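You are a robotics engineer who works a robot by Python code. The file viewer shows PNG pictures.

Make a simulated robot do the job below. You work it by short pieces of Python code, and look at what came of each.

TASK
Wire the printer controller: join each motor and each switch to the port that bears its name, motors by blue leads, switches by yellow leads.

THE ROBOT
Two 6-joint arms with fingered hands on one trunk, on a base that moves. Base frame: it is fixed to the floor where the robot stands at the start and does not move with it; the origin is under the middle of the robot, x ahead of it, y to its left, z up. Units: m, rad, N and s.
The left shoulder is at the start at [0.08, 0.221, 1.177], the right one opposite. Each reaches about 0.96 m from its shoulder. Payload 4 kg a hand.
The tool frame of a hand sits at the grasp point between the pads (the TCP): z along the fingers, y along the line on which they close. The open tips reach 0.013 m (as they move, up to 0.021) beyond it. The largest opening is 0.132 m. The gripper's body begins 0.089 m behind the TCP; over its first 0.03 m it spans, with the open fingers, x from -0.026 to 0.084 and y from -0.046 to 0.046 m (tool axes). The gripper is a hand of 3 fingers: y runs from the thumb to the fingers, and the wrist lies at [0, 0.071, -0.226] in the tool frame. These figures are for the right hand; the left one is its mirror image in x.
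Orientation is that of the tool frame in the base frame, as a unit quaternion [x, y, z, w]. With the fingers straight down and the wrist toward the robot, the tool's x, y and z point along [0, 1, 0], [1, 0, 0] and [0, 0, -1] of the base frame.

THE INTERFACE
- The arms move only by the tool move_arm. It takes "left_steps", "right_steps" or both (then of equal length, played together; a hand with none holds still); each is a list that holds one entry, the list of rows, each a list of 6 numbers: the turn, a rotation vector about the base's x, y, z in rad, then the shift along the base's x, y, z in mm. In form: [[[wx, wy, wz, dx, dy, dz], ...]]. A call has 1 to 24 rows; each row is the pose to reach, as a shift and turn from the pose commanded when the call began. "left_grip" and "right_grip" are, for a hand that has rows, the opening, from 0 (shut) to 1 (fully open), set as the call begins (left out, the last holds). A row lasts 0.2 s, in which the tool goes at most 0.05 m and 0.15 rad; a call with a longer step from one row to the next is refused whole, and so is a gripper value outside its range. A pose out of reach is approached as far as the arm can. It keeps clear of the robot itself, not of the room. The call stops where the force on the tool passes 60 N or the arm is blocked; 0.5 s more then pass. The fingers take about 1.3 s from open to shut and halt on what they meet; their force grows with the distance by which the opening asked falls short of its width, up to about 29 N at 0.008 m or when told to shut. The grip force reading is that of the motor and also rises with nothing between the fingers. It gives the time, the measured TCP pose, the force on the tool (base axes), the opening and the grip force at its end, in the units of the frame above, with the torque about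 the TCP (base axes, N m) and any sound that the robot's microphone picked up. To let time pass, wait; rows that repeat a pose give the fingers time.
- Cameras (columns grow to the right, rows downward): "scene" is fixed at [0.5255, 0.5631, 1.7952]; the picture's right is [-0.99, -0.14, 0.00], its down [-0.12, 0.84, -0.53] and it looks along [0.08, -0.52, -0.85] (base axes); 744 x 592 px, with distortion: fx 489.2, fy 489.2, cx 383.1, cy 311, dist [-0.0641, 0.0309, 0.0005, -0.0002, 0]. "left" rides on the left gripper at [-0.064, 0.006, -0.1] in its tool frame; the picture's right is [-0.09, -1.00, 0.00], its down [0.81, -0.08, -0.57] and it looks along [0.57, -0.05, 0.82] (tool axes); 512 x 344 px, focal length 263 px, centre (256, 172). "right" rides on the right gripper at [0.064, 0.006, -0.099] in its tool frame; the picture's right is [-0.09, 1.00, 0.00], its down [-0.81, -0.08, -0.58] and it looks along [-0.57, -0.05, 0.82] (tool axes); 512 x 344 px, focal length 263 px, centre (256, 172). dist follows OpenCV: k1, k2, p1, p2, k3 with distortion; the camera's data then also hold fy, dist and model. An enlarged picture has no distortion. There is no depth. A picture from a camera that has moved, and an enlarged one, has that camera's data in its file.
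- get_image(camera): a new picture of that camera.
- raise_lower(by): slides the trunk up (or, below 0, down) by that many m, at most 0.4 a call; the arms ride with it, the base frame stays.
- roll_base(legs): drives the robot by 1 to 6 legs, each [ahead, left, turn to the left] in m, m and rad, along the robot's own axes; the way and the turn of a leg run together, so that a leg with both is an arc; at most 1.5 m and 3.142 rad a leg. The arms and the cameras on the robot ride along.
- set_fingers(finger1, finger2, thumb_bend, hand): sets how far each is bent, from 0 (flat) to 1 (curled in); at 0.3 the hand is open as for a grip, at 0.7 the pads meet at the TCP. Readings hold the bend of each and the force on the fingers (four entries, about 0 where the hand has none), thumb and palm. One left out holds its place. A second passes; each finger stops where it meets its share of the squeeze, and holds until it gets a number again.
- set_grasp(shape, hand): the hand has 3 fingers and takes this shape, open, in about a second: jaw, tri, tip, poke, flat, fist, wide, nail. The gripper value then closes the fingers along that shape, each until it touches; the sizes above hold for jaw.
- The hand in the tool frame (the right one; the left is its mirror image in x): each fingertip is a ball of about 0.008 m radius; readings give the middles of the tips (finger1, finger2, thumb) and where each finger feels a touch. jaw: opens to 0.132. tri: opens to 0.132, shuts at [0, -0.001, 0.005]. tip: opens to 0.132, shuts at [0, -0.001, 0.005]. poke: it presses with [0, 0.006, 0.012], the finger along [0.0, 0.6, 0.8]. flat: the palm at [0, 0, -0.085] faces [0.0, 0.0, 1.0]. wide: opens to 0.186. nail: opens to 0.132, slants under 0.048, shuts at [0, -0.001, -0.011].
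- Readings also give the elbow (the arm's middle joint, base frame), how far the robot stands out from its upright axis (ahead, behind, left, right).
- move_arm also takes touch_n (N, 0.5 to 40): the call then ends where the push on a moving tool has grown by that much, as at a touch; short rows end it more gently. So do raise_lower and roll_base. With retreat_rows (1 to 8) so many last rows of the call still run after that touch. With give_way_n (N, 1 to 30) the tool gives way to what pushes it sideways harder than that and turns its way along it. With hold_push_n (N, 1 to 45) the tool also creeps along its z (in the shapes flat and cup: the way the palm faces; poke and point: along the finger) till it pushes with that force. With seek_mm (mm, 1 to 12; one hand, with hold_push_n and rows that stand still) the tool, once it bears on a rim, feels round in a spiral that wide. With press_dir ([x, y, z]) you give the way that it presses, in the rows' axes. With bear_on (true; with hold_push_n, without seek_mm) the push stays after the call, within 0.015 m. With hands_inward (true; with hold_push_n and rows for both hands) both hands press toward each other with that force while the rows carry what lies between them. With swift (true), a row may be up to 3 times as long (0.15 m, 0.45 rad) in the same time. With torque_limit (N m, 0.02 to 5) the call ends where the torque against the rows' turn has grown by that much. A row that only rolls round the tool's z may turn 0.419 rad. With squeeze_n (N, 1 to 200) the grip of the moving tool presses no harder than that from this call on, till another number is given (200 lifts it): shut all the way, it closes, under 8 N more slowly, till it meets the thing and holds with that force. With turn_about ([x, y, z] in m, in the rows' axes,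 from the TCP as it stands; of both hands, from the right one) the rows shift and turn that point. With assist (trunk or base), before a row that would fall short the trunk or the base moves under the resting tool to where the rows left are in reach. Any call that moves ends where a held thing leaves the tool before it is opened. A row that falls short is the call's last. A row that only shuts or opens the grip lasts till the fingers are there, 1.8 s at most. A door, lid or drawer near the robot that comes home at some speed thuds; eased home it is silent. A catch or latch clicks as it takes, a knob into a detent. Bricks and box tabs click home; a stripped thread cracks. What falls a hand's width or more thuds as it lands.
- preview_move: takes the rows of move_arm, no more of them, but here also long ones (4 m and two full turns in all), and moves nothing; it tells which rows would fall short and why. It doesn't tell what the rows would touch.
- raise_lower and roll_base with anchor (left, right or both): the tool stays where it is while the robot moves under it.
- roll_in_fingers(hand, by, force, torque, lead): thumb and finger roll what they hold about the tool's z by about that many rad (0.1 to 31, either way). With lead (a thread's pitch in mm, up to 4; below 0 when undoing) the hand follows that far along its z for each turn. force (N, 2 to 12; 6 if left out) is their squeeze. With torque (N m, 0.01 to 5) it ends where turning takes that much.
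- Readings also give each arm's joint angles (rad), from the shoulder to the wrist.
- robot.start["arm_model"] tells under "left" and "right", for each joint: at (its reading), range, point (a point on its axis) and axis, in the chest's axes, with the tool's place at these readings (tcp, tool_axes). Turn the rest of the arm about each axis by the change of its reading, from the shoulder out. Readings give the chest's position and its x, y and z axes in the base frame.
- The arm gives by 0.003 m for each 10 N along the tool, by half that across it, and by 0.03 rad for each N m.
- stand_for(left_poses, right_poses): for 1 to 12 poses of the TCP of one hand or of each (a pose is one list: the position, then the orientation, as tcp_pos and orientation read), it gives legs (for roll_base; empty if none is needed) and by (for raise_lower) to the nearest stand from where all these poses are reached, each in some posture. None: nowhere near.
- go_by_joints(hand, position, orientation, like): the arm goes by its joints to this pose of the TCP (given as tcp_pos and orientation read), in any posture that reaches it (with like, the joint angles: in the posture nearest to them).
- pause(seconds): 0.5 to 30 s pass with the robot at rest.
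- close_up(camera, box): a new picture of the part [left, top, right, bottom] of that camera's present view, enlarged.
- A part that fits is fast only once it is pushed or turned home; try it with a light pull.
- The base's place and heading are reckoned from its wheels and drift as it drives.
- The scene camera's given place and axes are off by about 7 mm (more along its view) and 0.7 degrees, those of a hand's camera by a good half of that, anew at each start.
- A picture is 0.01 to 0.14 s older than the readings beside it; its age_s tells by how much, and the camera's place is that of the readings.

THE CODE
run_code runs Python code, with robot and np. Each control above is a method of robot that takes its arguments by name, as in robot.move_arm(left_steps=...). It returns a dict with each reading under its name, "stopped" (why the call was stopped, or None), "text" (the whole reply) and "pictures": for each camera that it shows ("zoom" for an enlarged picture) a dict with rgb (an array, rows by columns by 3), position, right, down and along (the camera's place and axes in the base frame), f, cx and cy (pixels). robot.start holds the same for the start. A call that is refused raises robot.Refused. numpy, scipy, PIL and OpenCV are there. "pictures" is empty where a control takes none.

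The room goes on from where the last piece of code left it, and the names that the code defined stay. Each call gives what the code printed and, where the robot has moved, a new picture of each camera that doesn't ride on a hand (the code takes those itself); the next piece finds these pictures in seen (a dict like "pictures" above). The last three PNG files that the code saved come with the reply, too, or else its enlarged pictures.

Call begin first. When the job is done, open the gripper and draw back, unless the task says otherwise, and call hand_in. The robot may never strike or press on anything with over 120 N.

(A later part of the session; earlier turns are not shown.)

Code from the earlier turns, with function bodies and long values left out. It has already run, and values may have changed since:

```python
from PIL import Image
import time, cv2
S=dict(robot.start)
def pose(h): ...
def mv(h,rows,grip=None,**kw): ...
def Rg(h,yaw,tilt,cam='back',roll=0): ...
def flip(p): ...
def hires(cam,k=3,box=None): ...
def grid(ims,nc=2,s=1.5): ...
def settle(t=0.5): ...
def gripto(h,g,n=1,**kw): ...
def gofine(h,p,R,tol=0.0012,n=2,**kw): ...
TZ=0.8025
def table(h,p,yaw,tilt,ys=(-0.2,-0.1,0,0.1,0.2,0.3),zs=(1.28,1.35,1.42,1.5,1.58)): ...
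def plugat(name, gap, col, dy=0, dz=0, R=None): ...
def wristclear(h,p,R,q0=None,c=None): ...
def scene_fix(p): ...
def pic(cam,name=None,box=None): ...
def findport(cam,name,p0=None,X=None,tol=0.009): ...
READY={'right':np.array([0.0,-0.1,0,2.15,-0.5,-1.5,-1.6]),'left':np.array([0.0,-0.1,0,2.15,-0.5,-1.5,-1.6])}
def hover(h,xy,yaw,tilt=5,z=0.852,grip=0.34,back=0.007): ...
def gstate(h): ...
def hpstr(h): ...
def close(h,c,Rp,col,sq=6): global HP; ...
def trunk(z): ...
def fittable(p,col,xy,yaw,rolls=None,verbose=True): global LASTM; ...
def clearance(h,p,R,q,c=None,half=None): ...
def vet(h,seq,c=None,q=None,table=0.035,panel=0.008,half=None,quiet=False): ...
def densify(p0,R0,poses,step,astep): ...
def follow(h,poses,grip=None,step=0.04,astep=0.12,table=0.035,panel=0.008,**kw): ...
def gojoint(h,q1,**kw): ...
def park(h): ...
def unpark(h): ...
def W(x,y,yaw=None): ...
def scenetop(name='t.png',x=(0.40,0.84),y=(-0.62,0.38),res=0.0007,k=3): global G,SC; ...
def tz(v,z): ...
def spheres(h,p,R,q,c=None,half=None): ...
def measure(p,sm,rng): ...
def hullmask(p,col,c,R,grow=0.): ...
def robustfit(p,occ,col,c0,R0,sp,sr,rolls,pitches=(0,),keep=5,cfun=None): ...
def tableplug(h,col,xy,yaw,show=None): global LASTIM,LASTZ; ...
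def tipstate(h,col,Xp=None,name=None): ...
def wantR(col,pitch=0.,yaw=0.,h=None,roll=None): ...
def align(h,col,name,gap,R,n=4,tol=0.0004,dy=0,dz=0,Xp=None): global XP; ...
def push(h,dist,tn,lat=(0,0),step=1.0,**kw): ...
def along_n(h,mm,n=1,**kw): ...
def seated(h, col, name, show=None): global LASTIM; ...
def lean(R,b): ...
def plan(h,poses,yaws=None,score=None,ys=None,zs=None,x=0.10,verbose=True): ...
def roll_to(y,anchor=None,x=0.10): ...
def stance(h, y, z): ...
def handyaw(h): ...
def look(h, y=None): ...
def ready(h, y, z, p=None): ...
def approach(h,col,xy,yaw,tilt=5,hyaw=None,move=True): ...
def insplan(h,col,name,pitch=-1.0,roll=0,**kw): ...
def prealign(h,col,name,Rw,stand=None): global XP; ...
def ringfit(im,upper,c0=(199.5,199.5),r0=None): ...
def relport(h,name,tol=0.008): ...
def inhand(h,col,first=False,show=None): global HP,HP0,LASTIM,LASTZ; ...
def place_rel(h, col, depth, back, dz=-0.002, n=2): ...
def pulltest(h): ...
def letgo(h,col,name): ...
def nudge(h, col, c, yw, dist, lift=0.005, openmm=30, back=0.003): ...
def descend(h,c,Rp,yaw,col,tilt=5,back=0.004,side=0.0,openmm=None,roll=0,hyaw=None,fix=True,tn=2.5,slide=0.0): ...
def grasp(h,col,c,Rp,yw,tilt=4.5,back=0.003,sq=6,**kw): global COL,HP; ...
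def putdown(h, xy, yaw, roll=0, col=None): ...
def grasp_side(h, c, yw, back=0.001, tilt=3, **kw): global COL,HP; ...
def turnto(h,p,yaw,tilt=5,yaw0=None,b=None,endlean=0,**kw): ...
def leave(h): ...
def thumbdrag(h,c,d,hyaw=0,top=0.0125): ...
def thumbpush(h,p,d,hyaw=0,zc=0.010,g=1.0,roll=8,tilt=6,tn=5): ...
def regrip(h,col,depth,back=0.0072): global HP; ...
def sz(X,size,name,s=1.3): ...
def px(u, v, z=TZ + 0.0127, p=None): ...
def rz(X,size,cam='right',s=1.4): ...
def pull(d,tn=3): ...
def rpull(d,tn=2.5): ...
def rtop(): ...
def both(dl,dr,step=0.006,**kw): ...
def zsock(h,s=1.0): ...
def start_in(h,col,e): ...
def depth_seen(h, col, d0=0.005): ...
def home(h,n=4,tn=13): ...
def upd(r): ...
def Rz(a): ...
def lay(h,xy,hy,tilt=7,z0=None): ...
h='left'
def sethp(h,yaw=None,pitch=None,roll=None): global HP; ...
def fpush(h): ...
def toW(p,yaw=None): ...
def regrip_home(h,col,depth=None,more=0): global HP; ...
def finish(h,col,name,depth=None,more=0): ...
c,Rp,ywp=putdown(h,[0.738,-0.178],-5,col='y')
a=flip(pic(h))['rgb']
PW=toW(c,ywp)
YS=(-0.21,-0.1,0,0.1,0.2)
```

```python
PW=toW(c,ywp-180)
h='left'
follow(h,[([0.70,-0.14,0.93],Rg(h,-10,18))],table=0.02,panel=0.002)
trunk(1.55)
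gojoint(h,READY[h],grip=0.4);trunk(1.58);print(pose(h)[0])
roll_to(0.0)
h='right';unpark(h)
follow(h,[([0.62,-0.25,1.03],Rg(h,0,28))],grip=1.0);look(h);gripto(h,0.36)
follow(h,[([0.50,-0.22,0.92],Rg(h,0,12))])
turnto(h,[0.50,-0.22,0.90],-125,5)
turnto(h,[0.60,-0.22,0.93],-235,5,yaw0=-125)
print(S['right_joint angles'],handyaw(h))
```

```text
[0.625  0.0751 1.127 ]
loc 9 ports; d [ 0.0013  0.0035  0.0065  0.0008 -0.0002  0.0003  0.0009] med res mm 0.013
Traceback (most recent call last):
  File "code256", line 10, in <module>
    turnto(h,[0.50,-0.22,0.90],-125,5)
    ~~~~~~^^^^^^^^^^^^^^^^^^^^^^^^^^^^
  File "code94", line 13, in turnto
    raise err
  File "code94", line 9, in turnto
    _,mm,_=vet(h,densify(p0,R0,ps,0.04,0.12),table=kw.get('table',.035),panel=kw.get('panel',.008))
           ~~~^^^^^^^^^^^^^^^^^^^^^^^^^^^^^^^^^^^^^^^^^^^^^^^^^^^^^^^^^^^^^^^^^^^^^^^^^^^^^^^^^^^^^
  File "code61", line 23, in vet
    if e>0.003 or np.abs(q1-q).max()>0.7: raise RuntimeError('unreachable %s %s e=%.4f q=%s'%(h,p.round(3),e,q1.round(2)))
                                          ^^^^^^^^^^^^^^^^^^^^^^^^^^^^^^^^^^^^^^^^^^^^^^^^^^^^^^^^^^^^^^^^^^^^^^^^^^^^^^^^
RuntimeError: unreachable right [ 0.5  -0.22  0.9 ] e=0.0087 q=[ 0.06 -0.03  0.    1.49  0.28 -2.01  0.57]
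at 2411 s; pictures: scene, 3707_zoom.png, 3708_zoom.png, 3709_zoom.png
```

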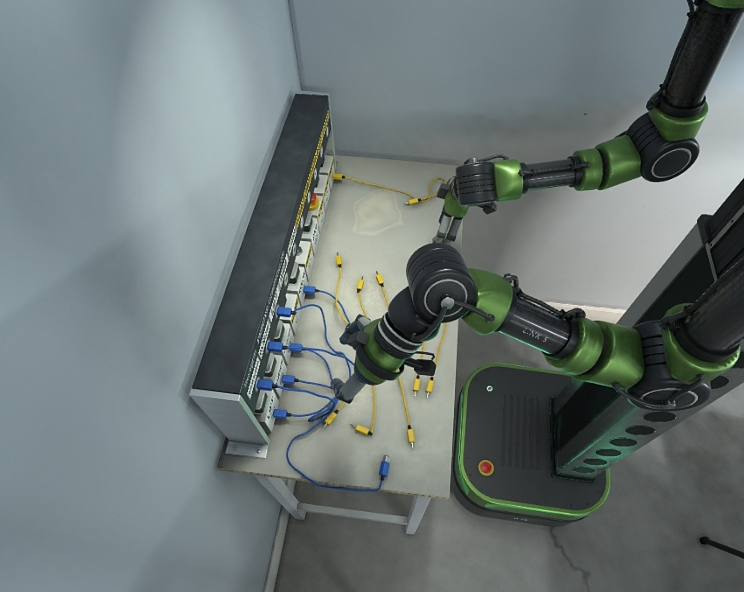

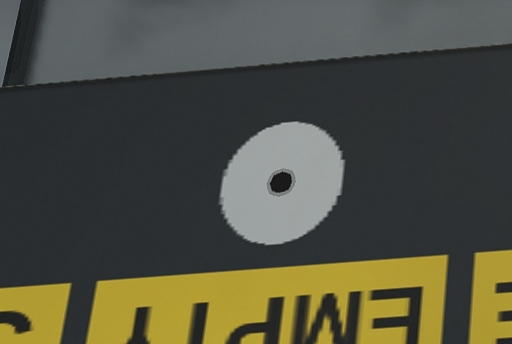

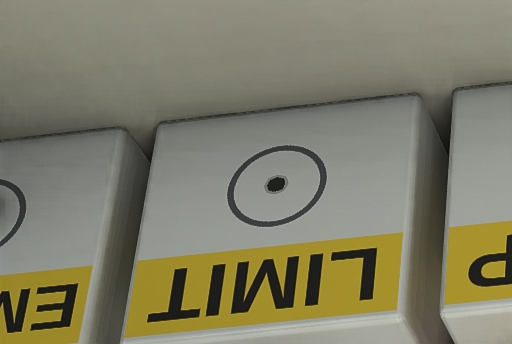

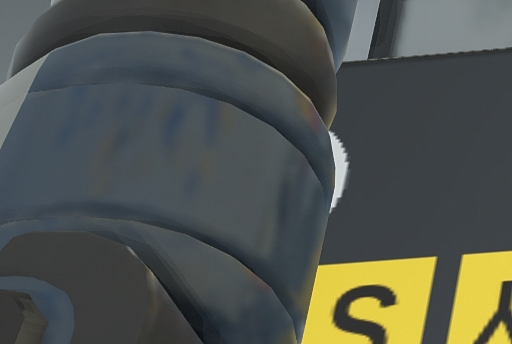

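```python
turnto(h,[0.52,-0.22,0.91],-125,5,endlean=18)
turnto(h,[0.60,-0.22,0.93],-240,5,yaw0=-125)
print(S['right_joint angles'],handyaw(h))
stance(h,0.0,1.46);print('left at',pose('left')[0])
xy,yw=W(*PW[0],PW[1])
follow(h,[(np.r_[xy-[0.03,0],0.89],Rg(h,yw-180,5)),(np.r_[xy-[0.012,0],0.86],Rg(h,yw-180,5))],table=0.02,panel=0.003,grip=0.3);settle()
c,Rp,ywp=tableplug(h,'y',xy,yw)
a=flip(pic(h))['rgb'];Image.fromarray(grid([cv2.resize(a,None,fx=1.5,fy=1.5),LASTIM],2,1)).save('a.png');print(S['right_joint angles'])
```

```text
[0.148, -0.045, 0.0, 1.585, 0.55, -1.066, 2.337] -239.9074224835633
left at [0.631  0.243  1.0067]
table fit q 0.83 out 0.000 [ 0.7477 -0.1818  0.8095] yaw,pitch(down),roll [-70.6  -1.4 -17.4]
[0.0, 0.284, 0.0, 1.312, 0.349, -0.976, 2.723]
at 2426 s; pictures: scene, a.png
```

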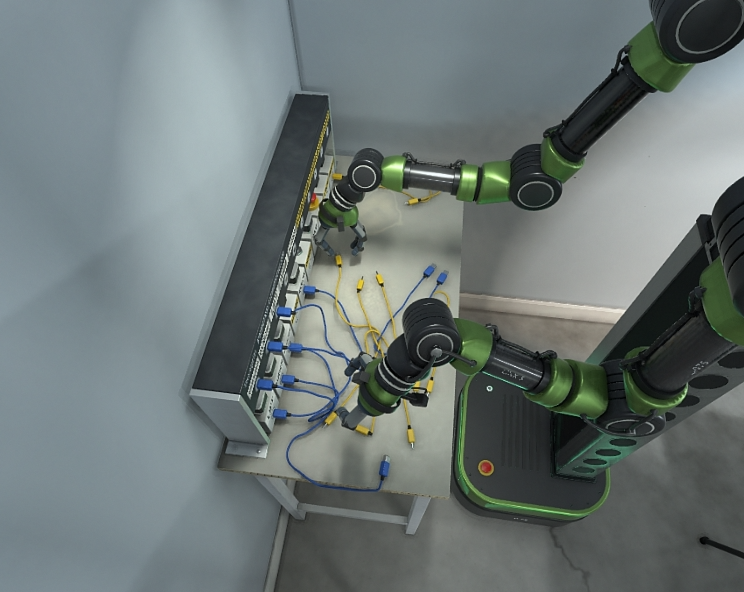

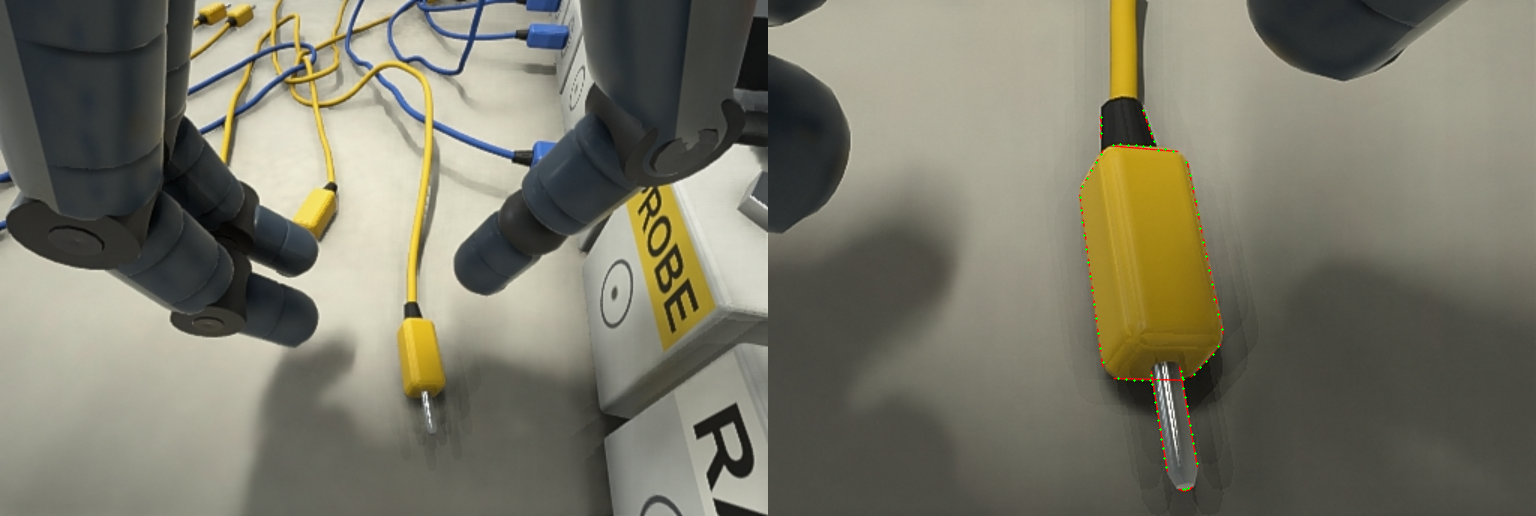

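```python
COL='y'
gripto(h,22/132)
descend(h,c,Rp,ywp,'y',tilt=4,back=0.0,side=0.002,openmm=22,hyaw=ywp-180)
gripto(h,0.0,squeeze_n=7);settle();gstate(h)
mv(h,[[0,0,0,-2*k,0,3*k] for k in range(1,6)]);settle()
a=flip(pic(h))['rgb'];Image.fromarray(cv2.resize(a,None,fx=2,fy=2)).save('a.png')
```

```text
down: err [-0.3 -0.2] z-TZ 12.7 F [0.23, -0.19, -0.02] [0.3, 0.0, 0.0, 0.0, 0.5, 0.1] touched
t 2440.7 w 0.0091 ff [6.6, 3.9, 0.1, 0.1, 7.7, 0.0] tips [[0.0121, 0.014, 0.0046], [-0.012, 0.0131, 0.0066], [-0.0001, -0.0127, 0.0042]] touch [[0.0142, 0.0102, 0.0092], [-0.0112, 0.0077, 0.0054], [-0.0003, -0.0066, 0.0041]]
at 2443 s; pictures: scene, a.png
```

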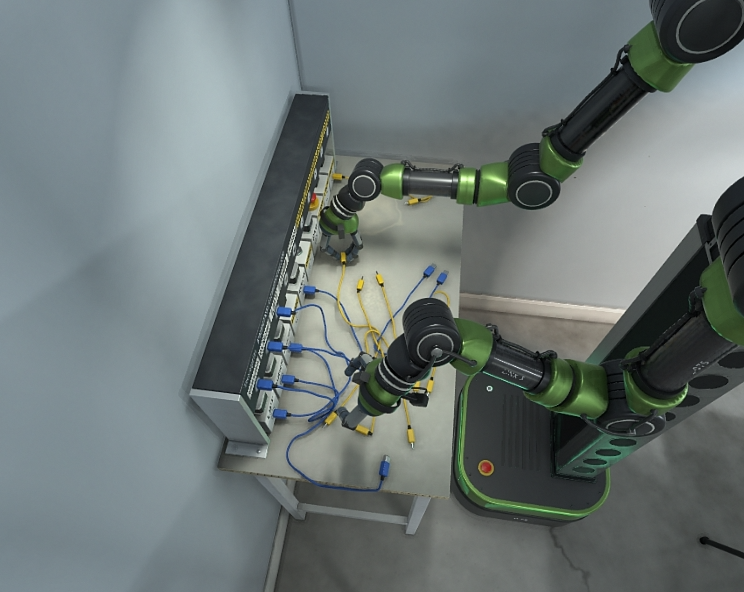

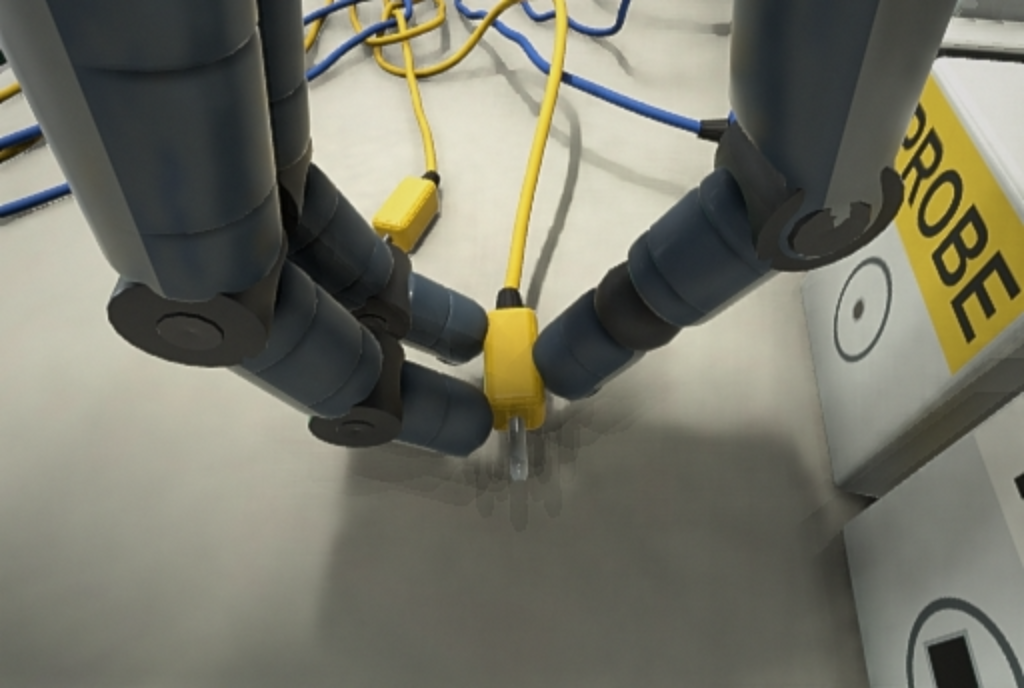

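```python
h='left'
follow(h,[([0.56,0.15,0.95],Rg(h,0,15)),([0.585,0.045,0.875],Rg(h,5,6))],grip=0.6,table=0.02);settle()
p0=pic(h);a=flip(hires('left',2))['rgb'];Image.fromarray(a).save('a.png');print(S['left_joint angles'])
```

```text
[-0.583, 0.187, 0.0, 1.496, -0.651, -2.009, -1.038]
at 2446 s; pictures: scene, a.png
```

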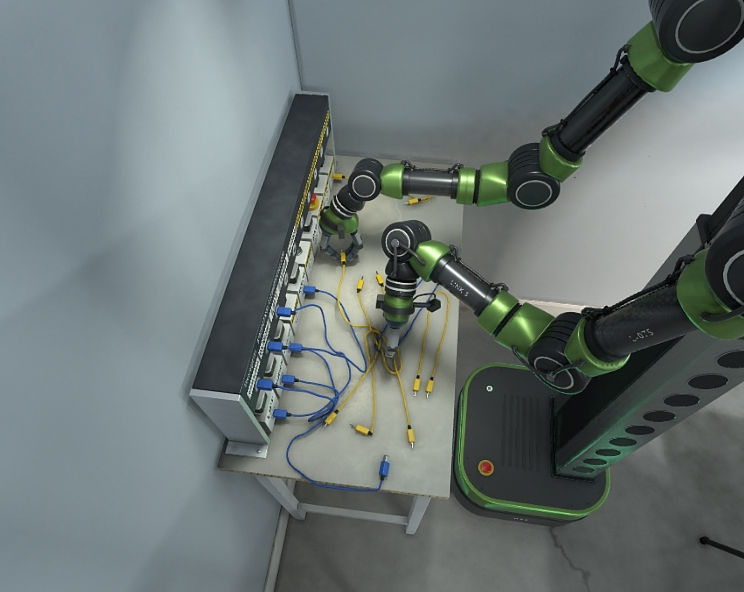

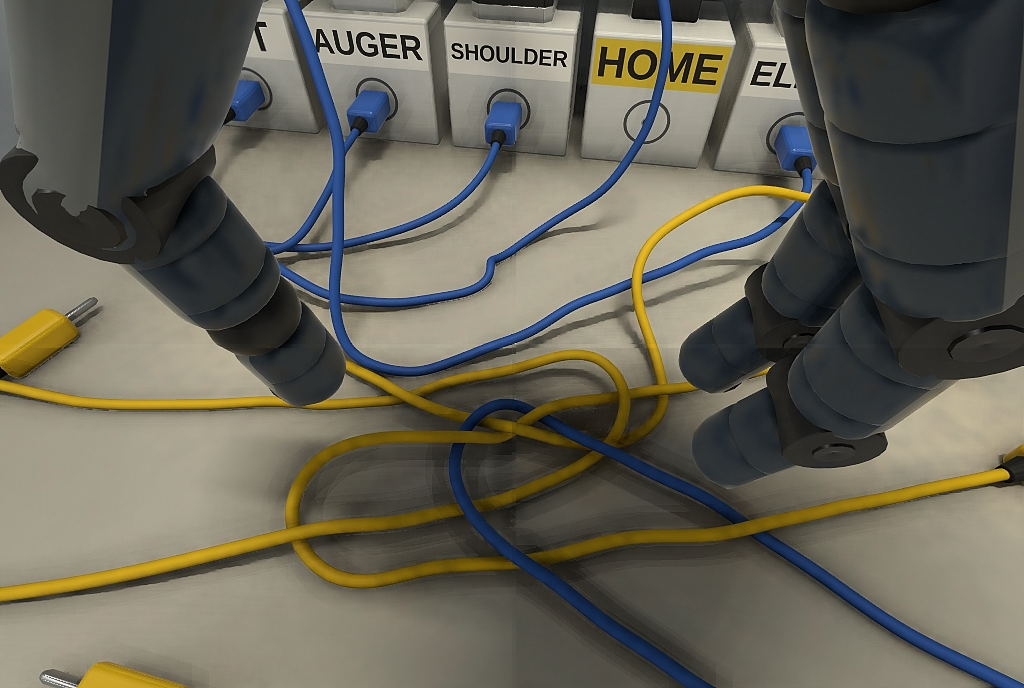

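```python
P=px(467/2,507/2,TZ+.008);print(P,px(463/2,437/2,TZ+.008),px(478/2,418/2,TZ+.008))
def pin(h,P,yaw,g=0.6,roll=12,tilt=4,f=3.5):
    s=1 if h=='right' else -1
    gripto(h,g,squeeze_n=6);settle();R=Rg(h,yaw,tilt,roll=s*roll);th=R@np.array(S[h+'_fingertips'][2]);print('tips z',[round((R@np.array(t)-th)[2],3) for t in S[h+'_fingertips']])
    follow(h,[(tz(P,0.045)-th,R)],table=0.01);gofine(h,tz(P,0.028)-th,R,step=0.008,tol=0.0006)
    a=flip(pic(h))['rgb'];e=(tz(P,0.028)-th-pose(h)[0])*1000
    r=mv(h,[[0,0,0,e[0],e[1],-.9*k] for k in range(1,23)],touch_n=3);settle()
    for i in range(5):
        if S[h+'_mean force'][2]>f-0.7:break
        mv(h,[[0,0,0,0,0,-0.7]]);settle()
    print('thumb',(pose(h)[0]+th-np.r_[P[:2],TZ])*1000,S[h+'_mean force'])
    return a,flip(pic(h))['rgb']
a,b=pin('left',P,-8)
Image.fromarray(grid([a,b],2,1.6)).save('a.png')
```

```text
[0.5793 0.0554 0.8105] [0.6034 0.0625 0.8105] [0.6118 0.0591 0.8105]
tips z [np.float64(0.018), np.float64(0.02), np.float64(0.0)]
thumb [ 1.6027 -2.1244 12.4734] [0.71, 0.04, 3.12]
at 2458 s; pictures: scene, a.png
```

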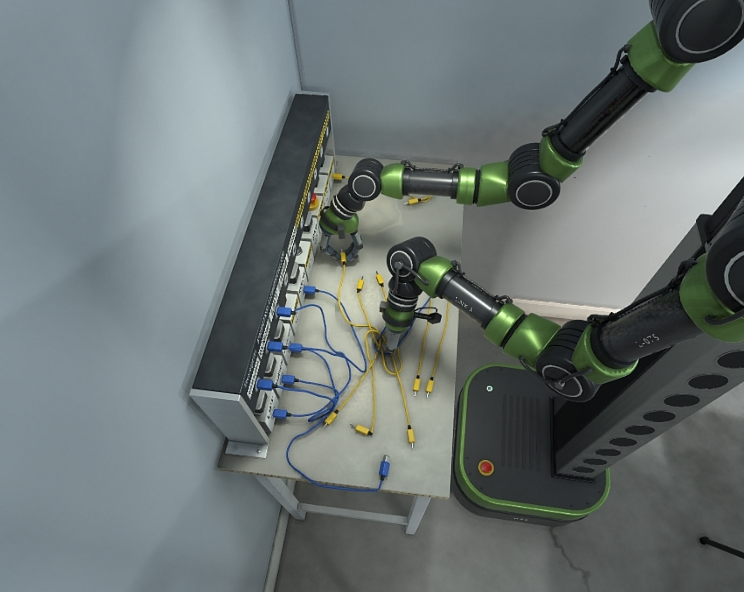

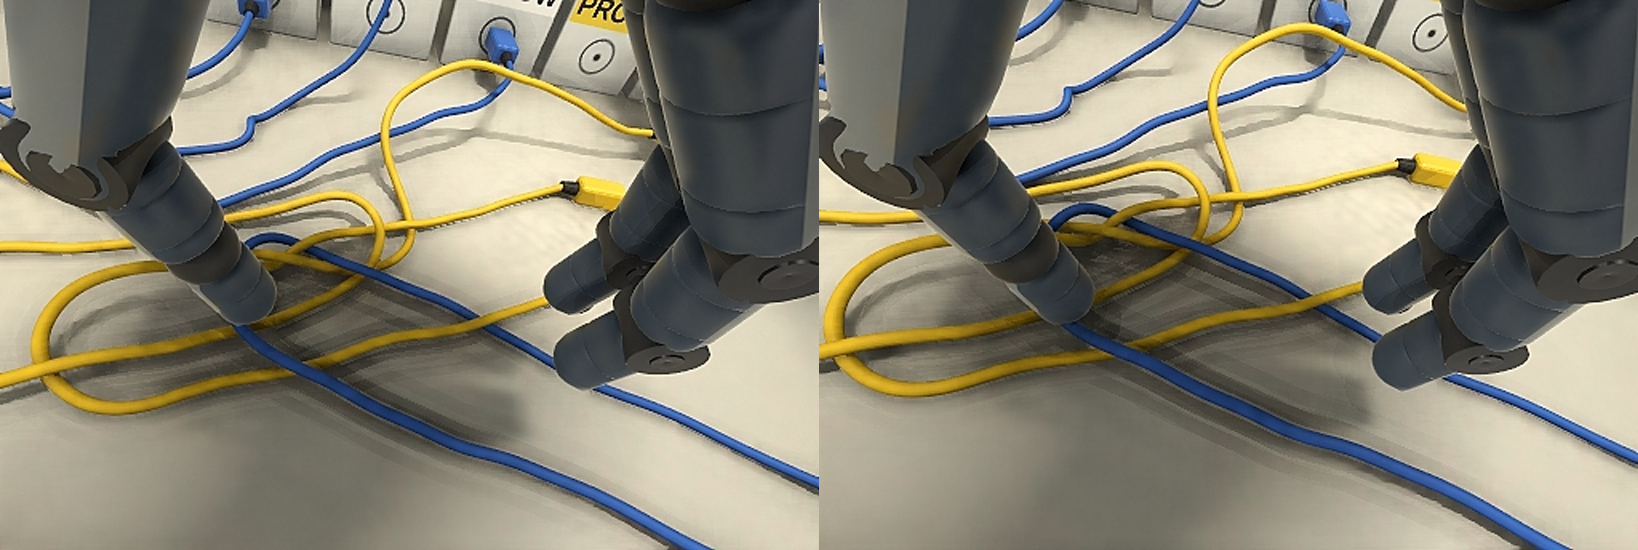

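```python
def pull(hh,d,tn=3,step=4):
    d=np.array(d)*1000;n=int(np.linalg.norm(d)/step)+1;tp,tR=pose(hh);vet(hh,[(tp+d/1000,tR)],table=0.005,panel=0.003)
    r=mv(hh,[[0,0,0]+list(d*k/n) for k in range(1,n+1)],touch_n=tn);settle()
    print('stop' if r['stopped'] else 'ok',pose(hh)[0],'L',S['left_mean force'],'R',S['right_mean force'],S[hh+'_finger forces']);return r
pull('right',[0,-0.09,0.002]);a=flip(pic('left'))['rgb']
pull('right',[0,-0.06,0]);b=flip(pic('left'))['rgb']
Image.fromarray(grid([a,b],2,1.6)).save('a.png');sz([0.65,0.02,0.82],0.32,'b.png',s=1.3);
```

```text
ok [ 0.7367 -0.2731  0.8318] L [0.6, 0.24, 3.22] R [-0.4, 0.96, -0.24] [3.5, 4.0, 0.0, 0.1, 7.5, 0.0]
ok [ 0.7361 -0.3341  0.8322] L [0.44, -0.12, 4.18] R [-0.83, 0.81, -0.3] [3.6, 3.9, 0.0, 0.0, 7.3, 0.1]
at 2470 s; pictures: scene, a.png, b.png
```

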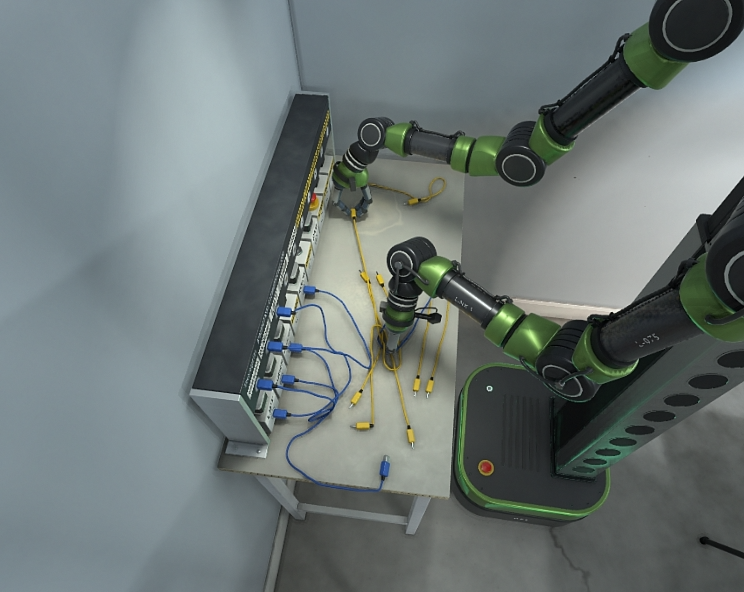

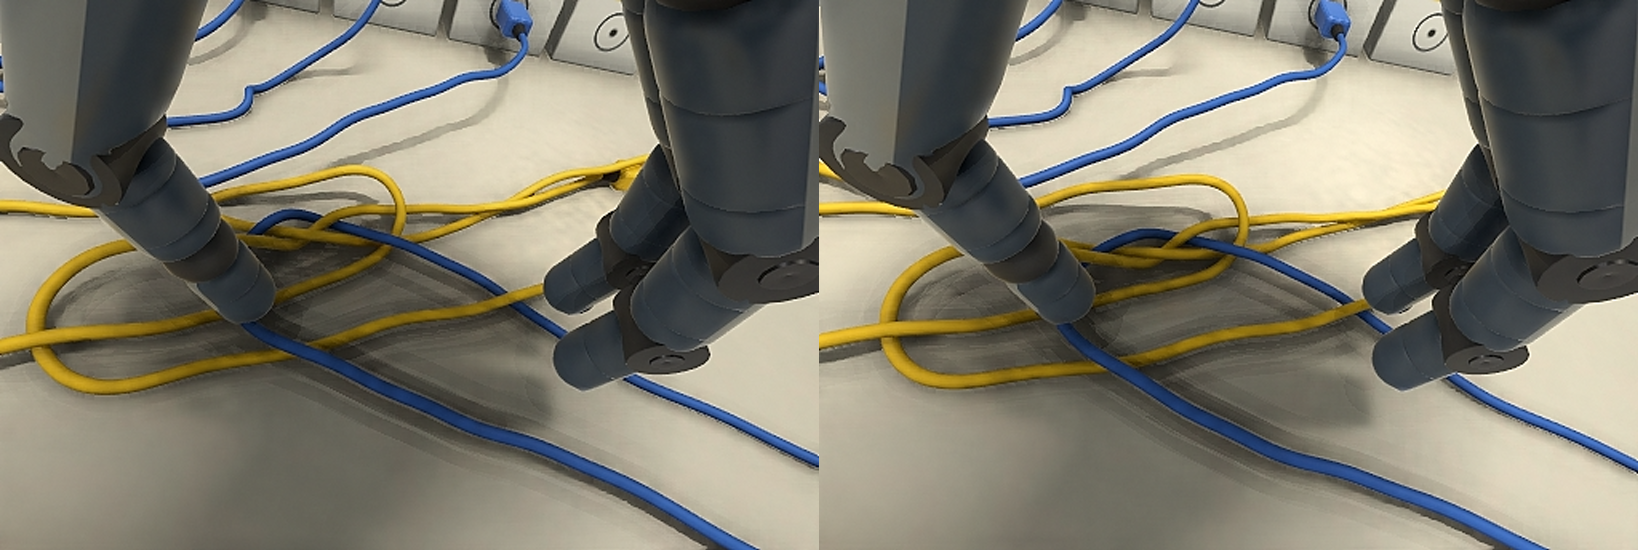

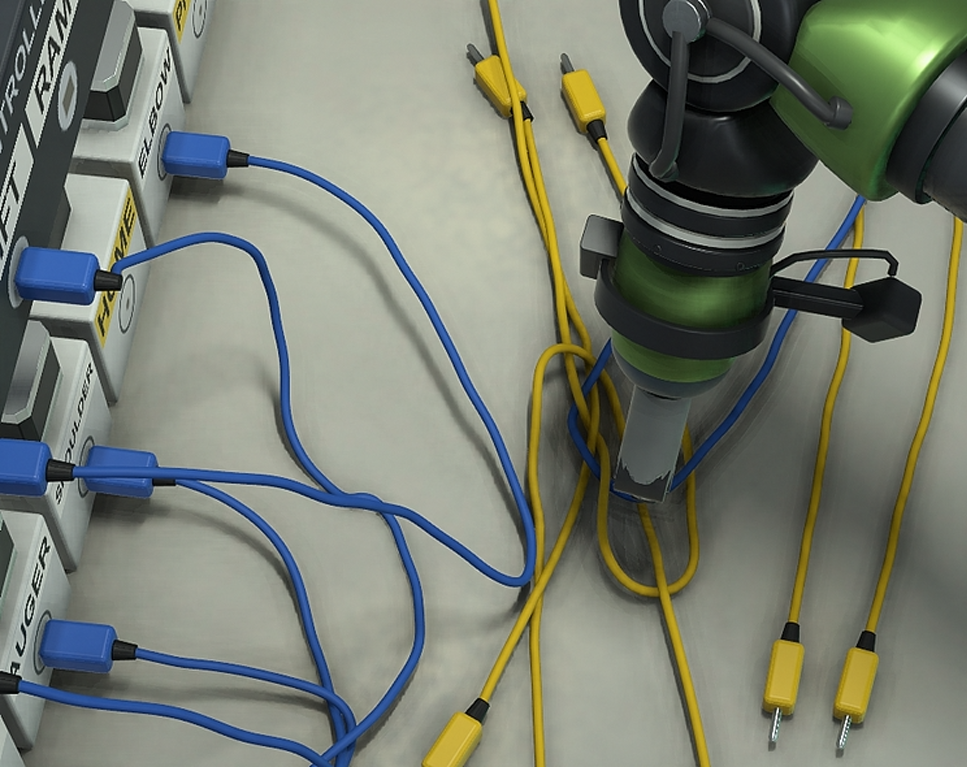

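```python
pull('right',[-0.005,-0.06,0.02]);a=flip(pic('left'))['rgb']
pull('right',[-0.01,-0.04,0.04]);b=flip(pic('left'))['rgb']
Image.fromarray(grid([a,b],2,1.6)).save('a.png');sz([0.65,-0.02,0.82],0.32,'b.png',s=1.3);
```

```text
ok [ 0.7307 -0.3924  0.8507] L [0.44, -0.05, 3.85] R [-0.36, 1.53, -0.47] [3.8, 3.8, 0.0, 0.0, 7.4, 0.1]
ok [ 0.7206 -0.4322  0.8916] L [0.57, -0.34, 4.02] R [-0.74, 1.57, -0.27] [3.7, 3.8, 0.0, 0.0, 7.5, 0.1]
at 2481 s; pictures: scene, a.png, b.png
```

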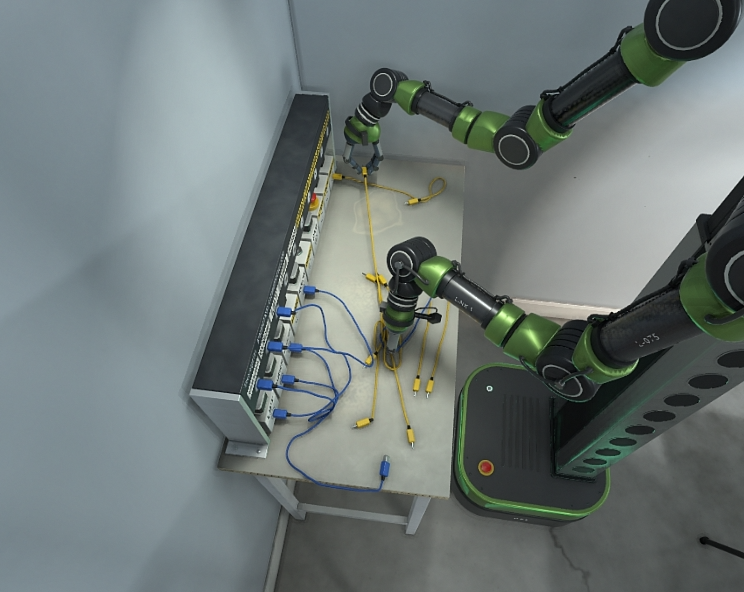

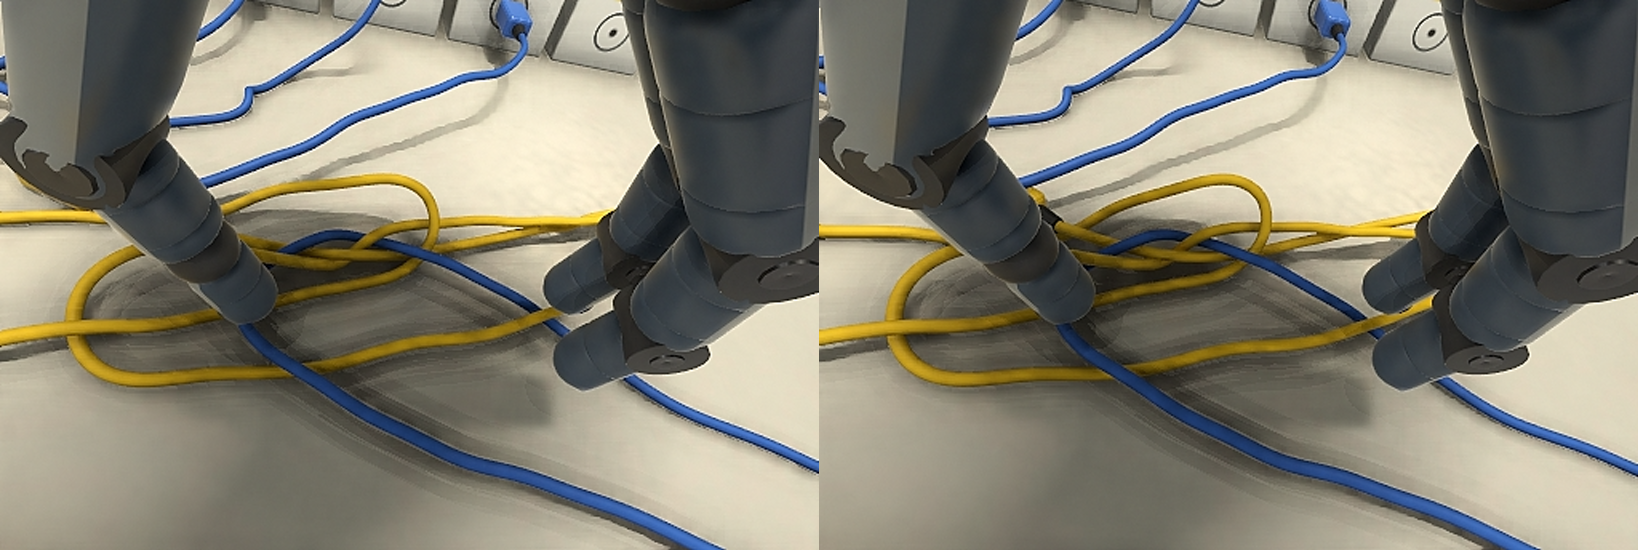

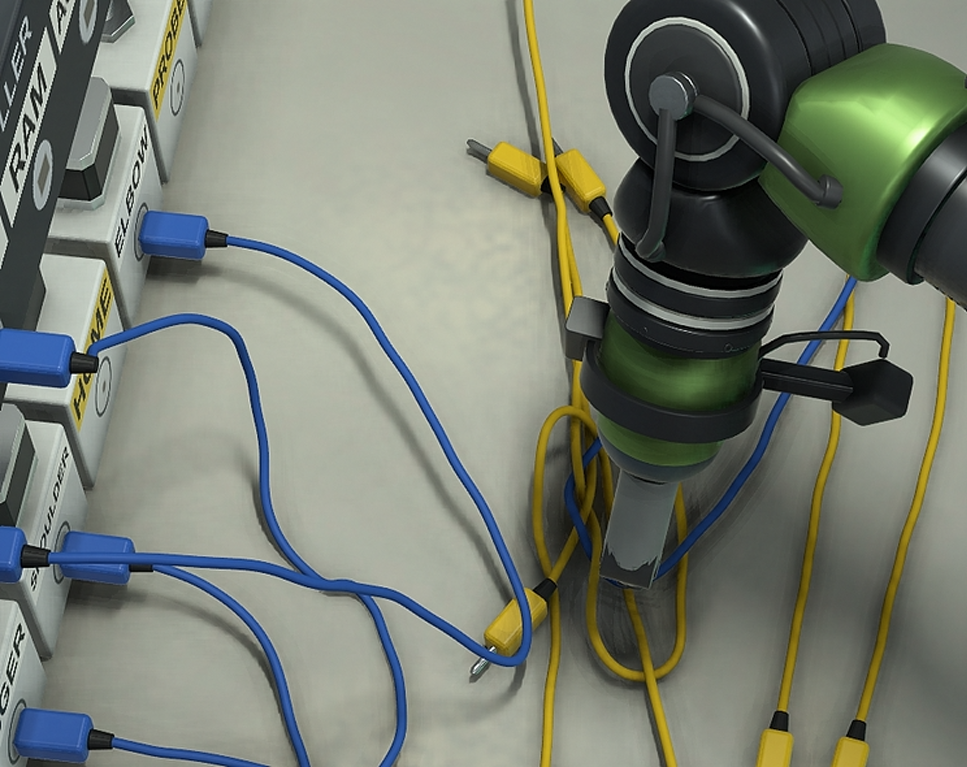

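```python
pull('right',[0,-0.018,0.06]);a=flip(pic('left'))['rgb']
pull('right',[0,-0.005,0.06]);b=flip(pic('left'))['rgb']
Image.fromarray(grid([a,b],2,1.6)).save('a.png');sz([0.65,-0.02,0.82],0.32,'b.png',s=1.3);
```

```text
ok [ 0.7209 -0.451   0.953 ] L [0.63, -0.84, 3.49] R [-0.66, 2.16, -0.93] [3.7, 3.6, 0.0, 0.0, 7.3, 0.0]
  SOUND (2489.3, 'heard: thud')
stop [ 0.7202 -0.458   1.0131] L [-1.06, -0.96, 1.93] R [-0.2, 0.1, 0.24] [0.1, 0.1, 0.0, 0.1, 0.0, 0.0]
at 2491 s; pictures: scene, a.png, b.png
```

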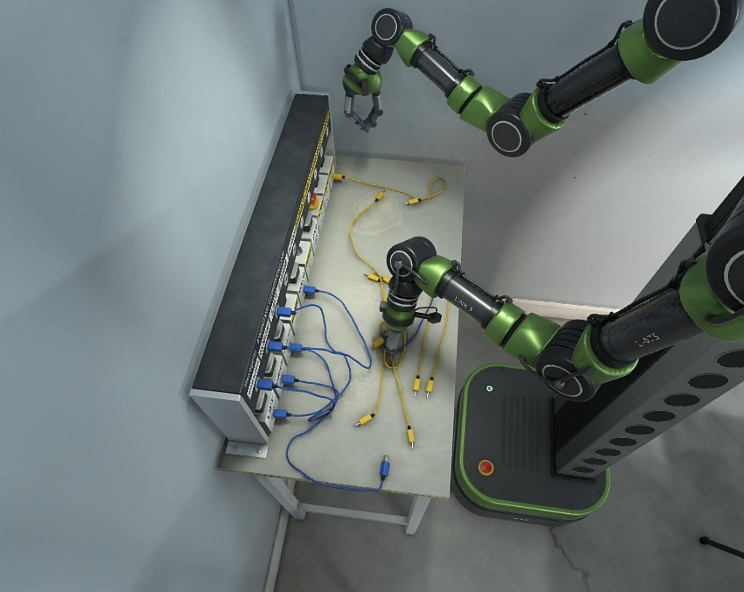

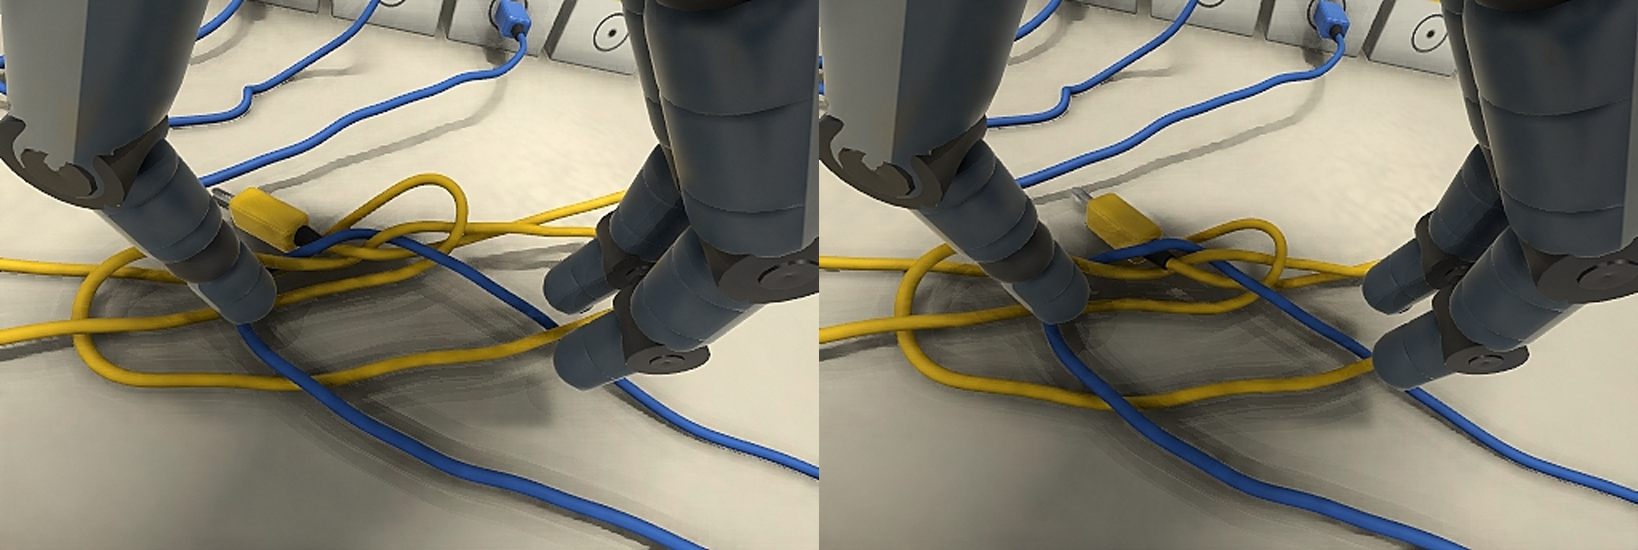

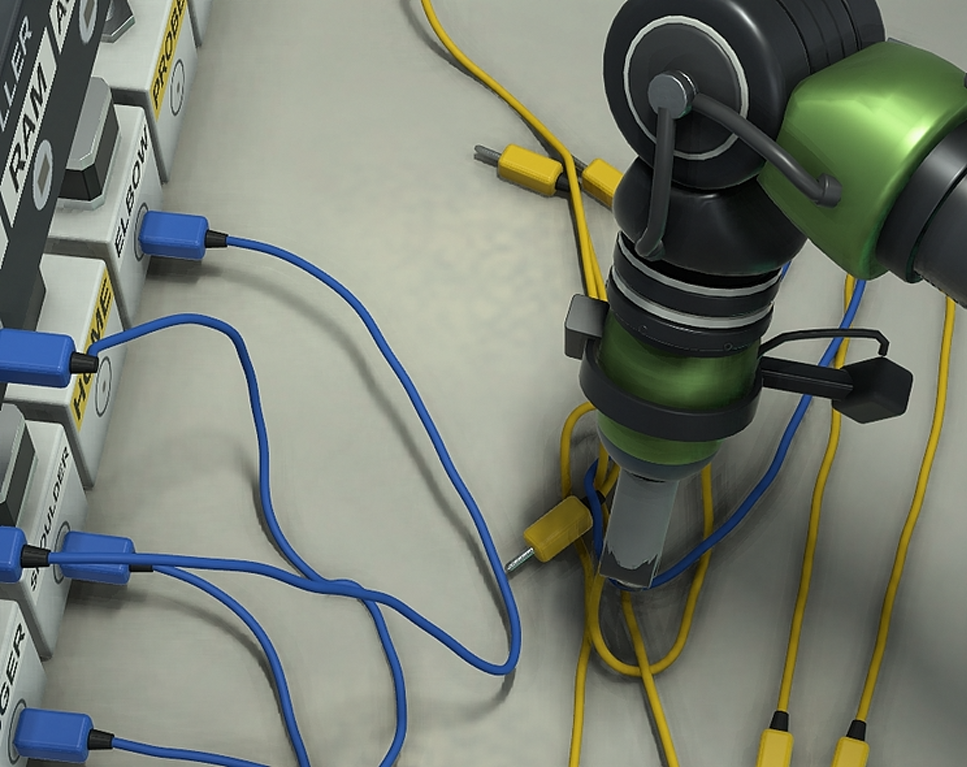

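```python
mv('left',[[0,0,0,0,0,3*k] for k in range(1,15)])
gripto('right',0.36)
trunk(1.56)
gojoint('left',READY['left'],grip=0.4);park('left')
h='right';print(pose(h)[0])
follow(h,[([0.50,-0.33,1.08],pose(h)[1])])
scenetop('t.png',x=(0.40,0.84),y=(-0.58,0.38),res=0.0006,k=3)
sz([0.61,0.0,0.81],0.20,'b.png',s=1.7);
```

```text
[ 0.7223 -0.4569  1.1108]
at 2509 s; pictures: scene, t.png, b.png
```

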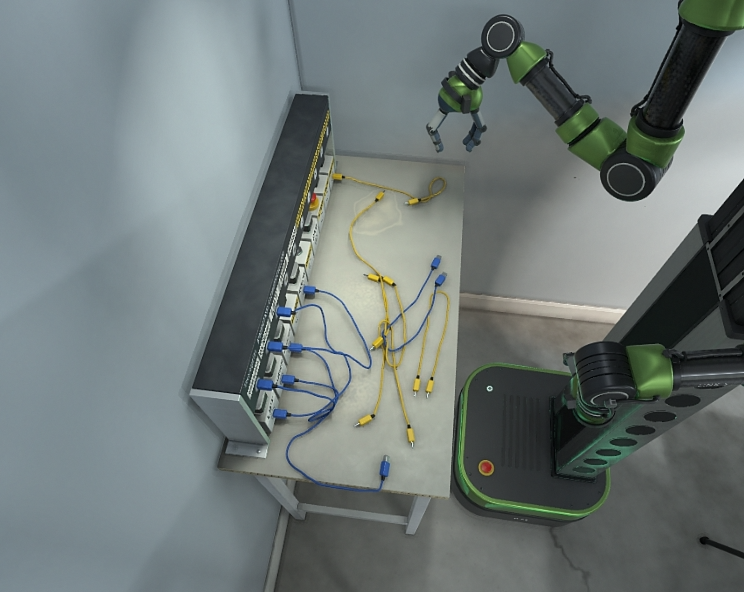

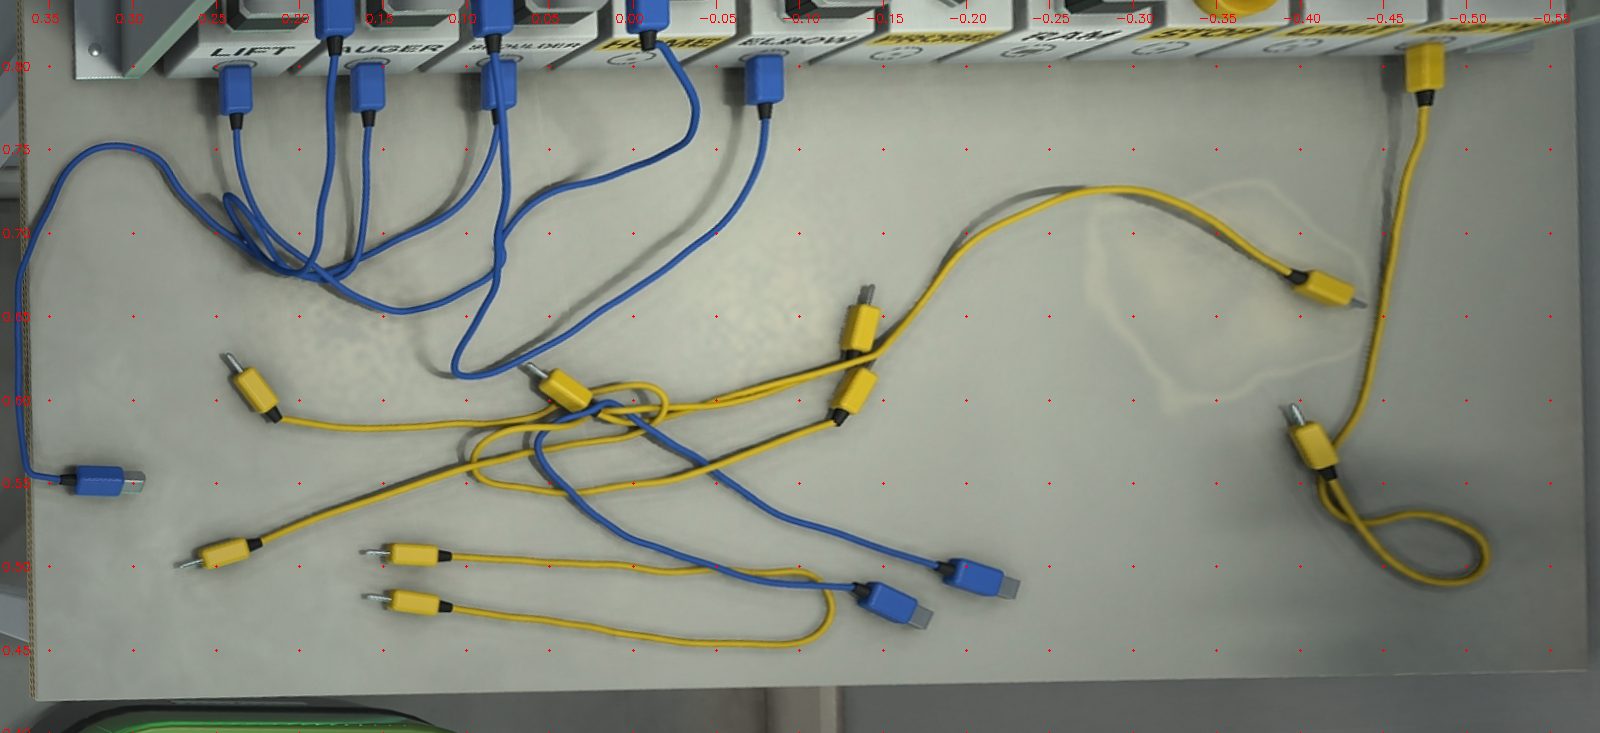

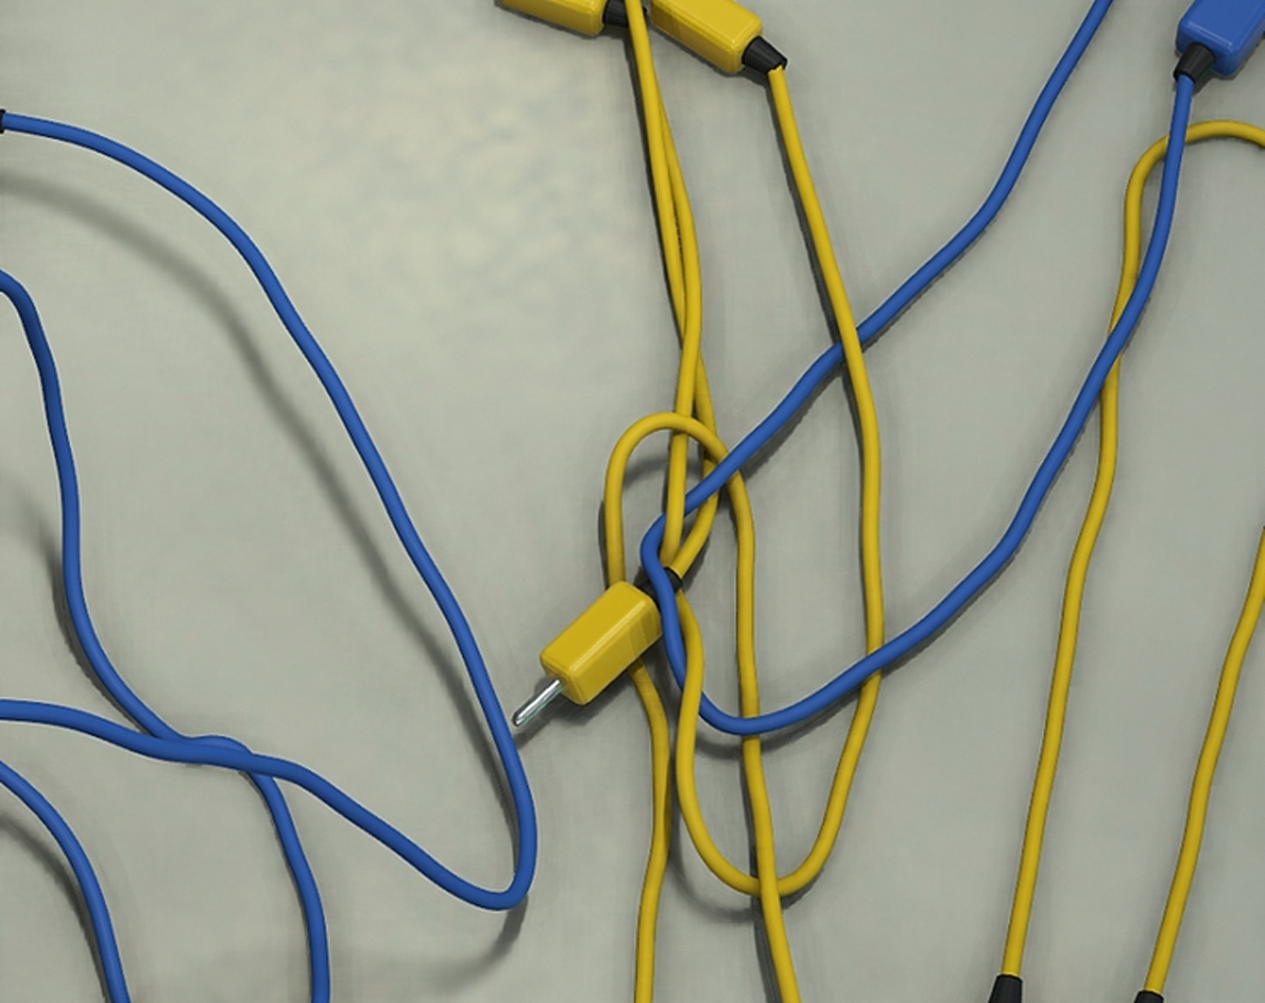

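```python
a=sz([0.588,0.035,0.81],0.085,None,s=1.2);b=sz([0.615,-0.09,0.81],0.13,None,s=1.2)
Image.fromarray(grid([a,b],2,1)).save('b.png')
```

```text
at 2509 s; pictures: b.png
```

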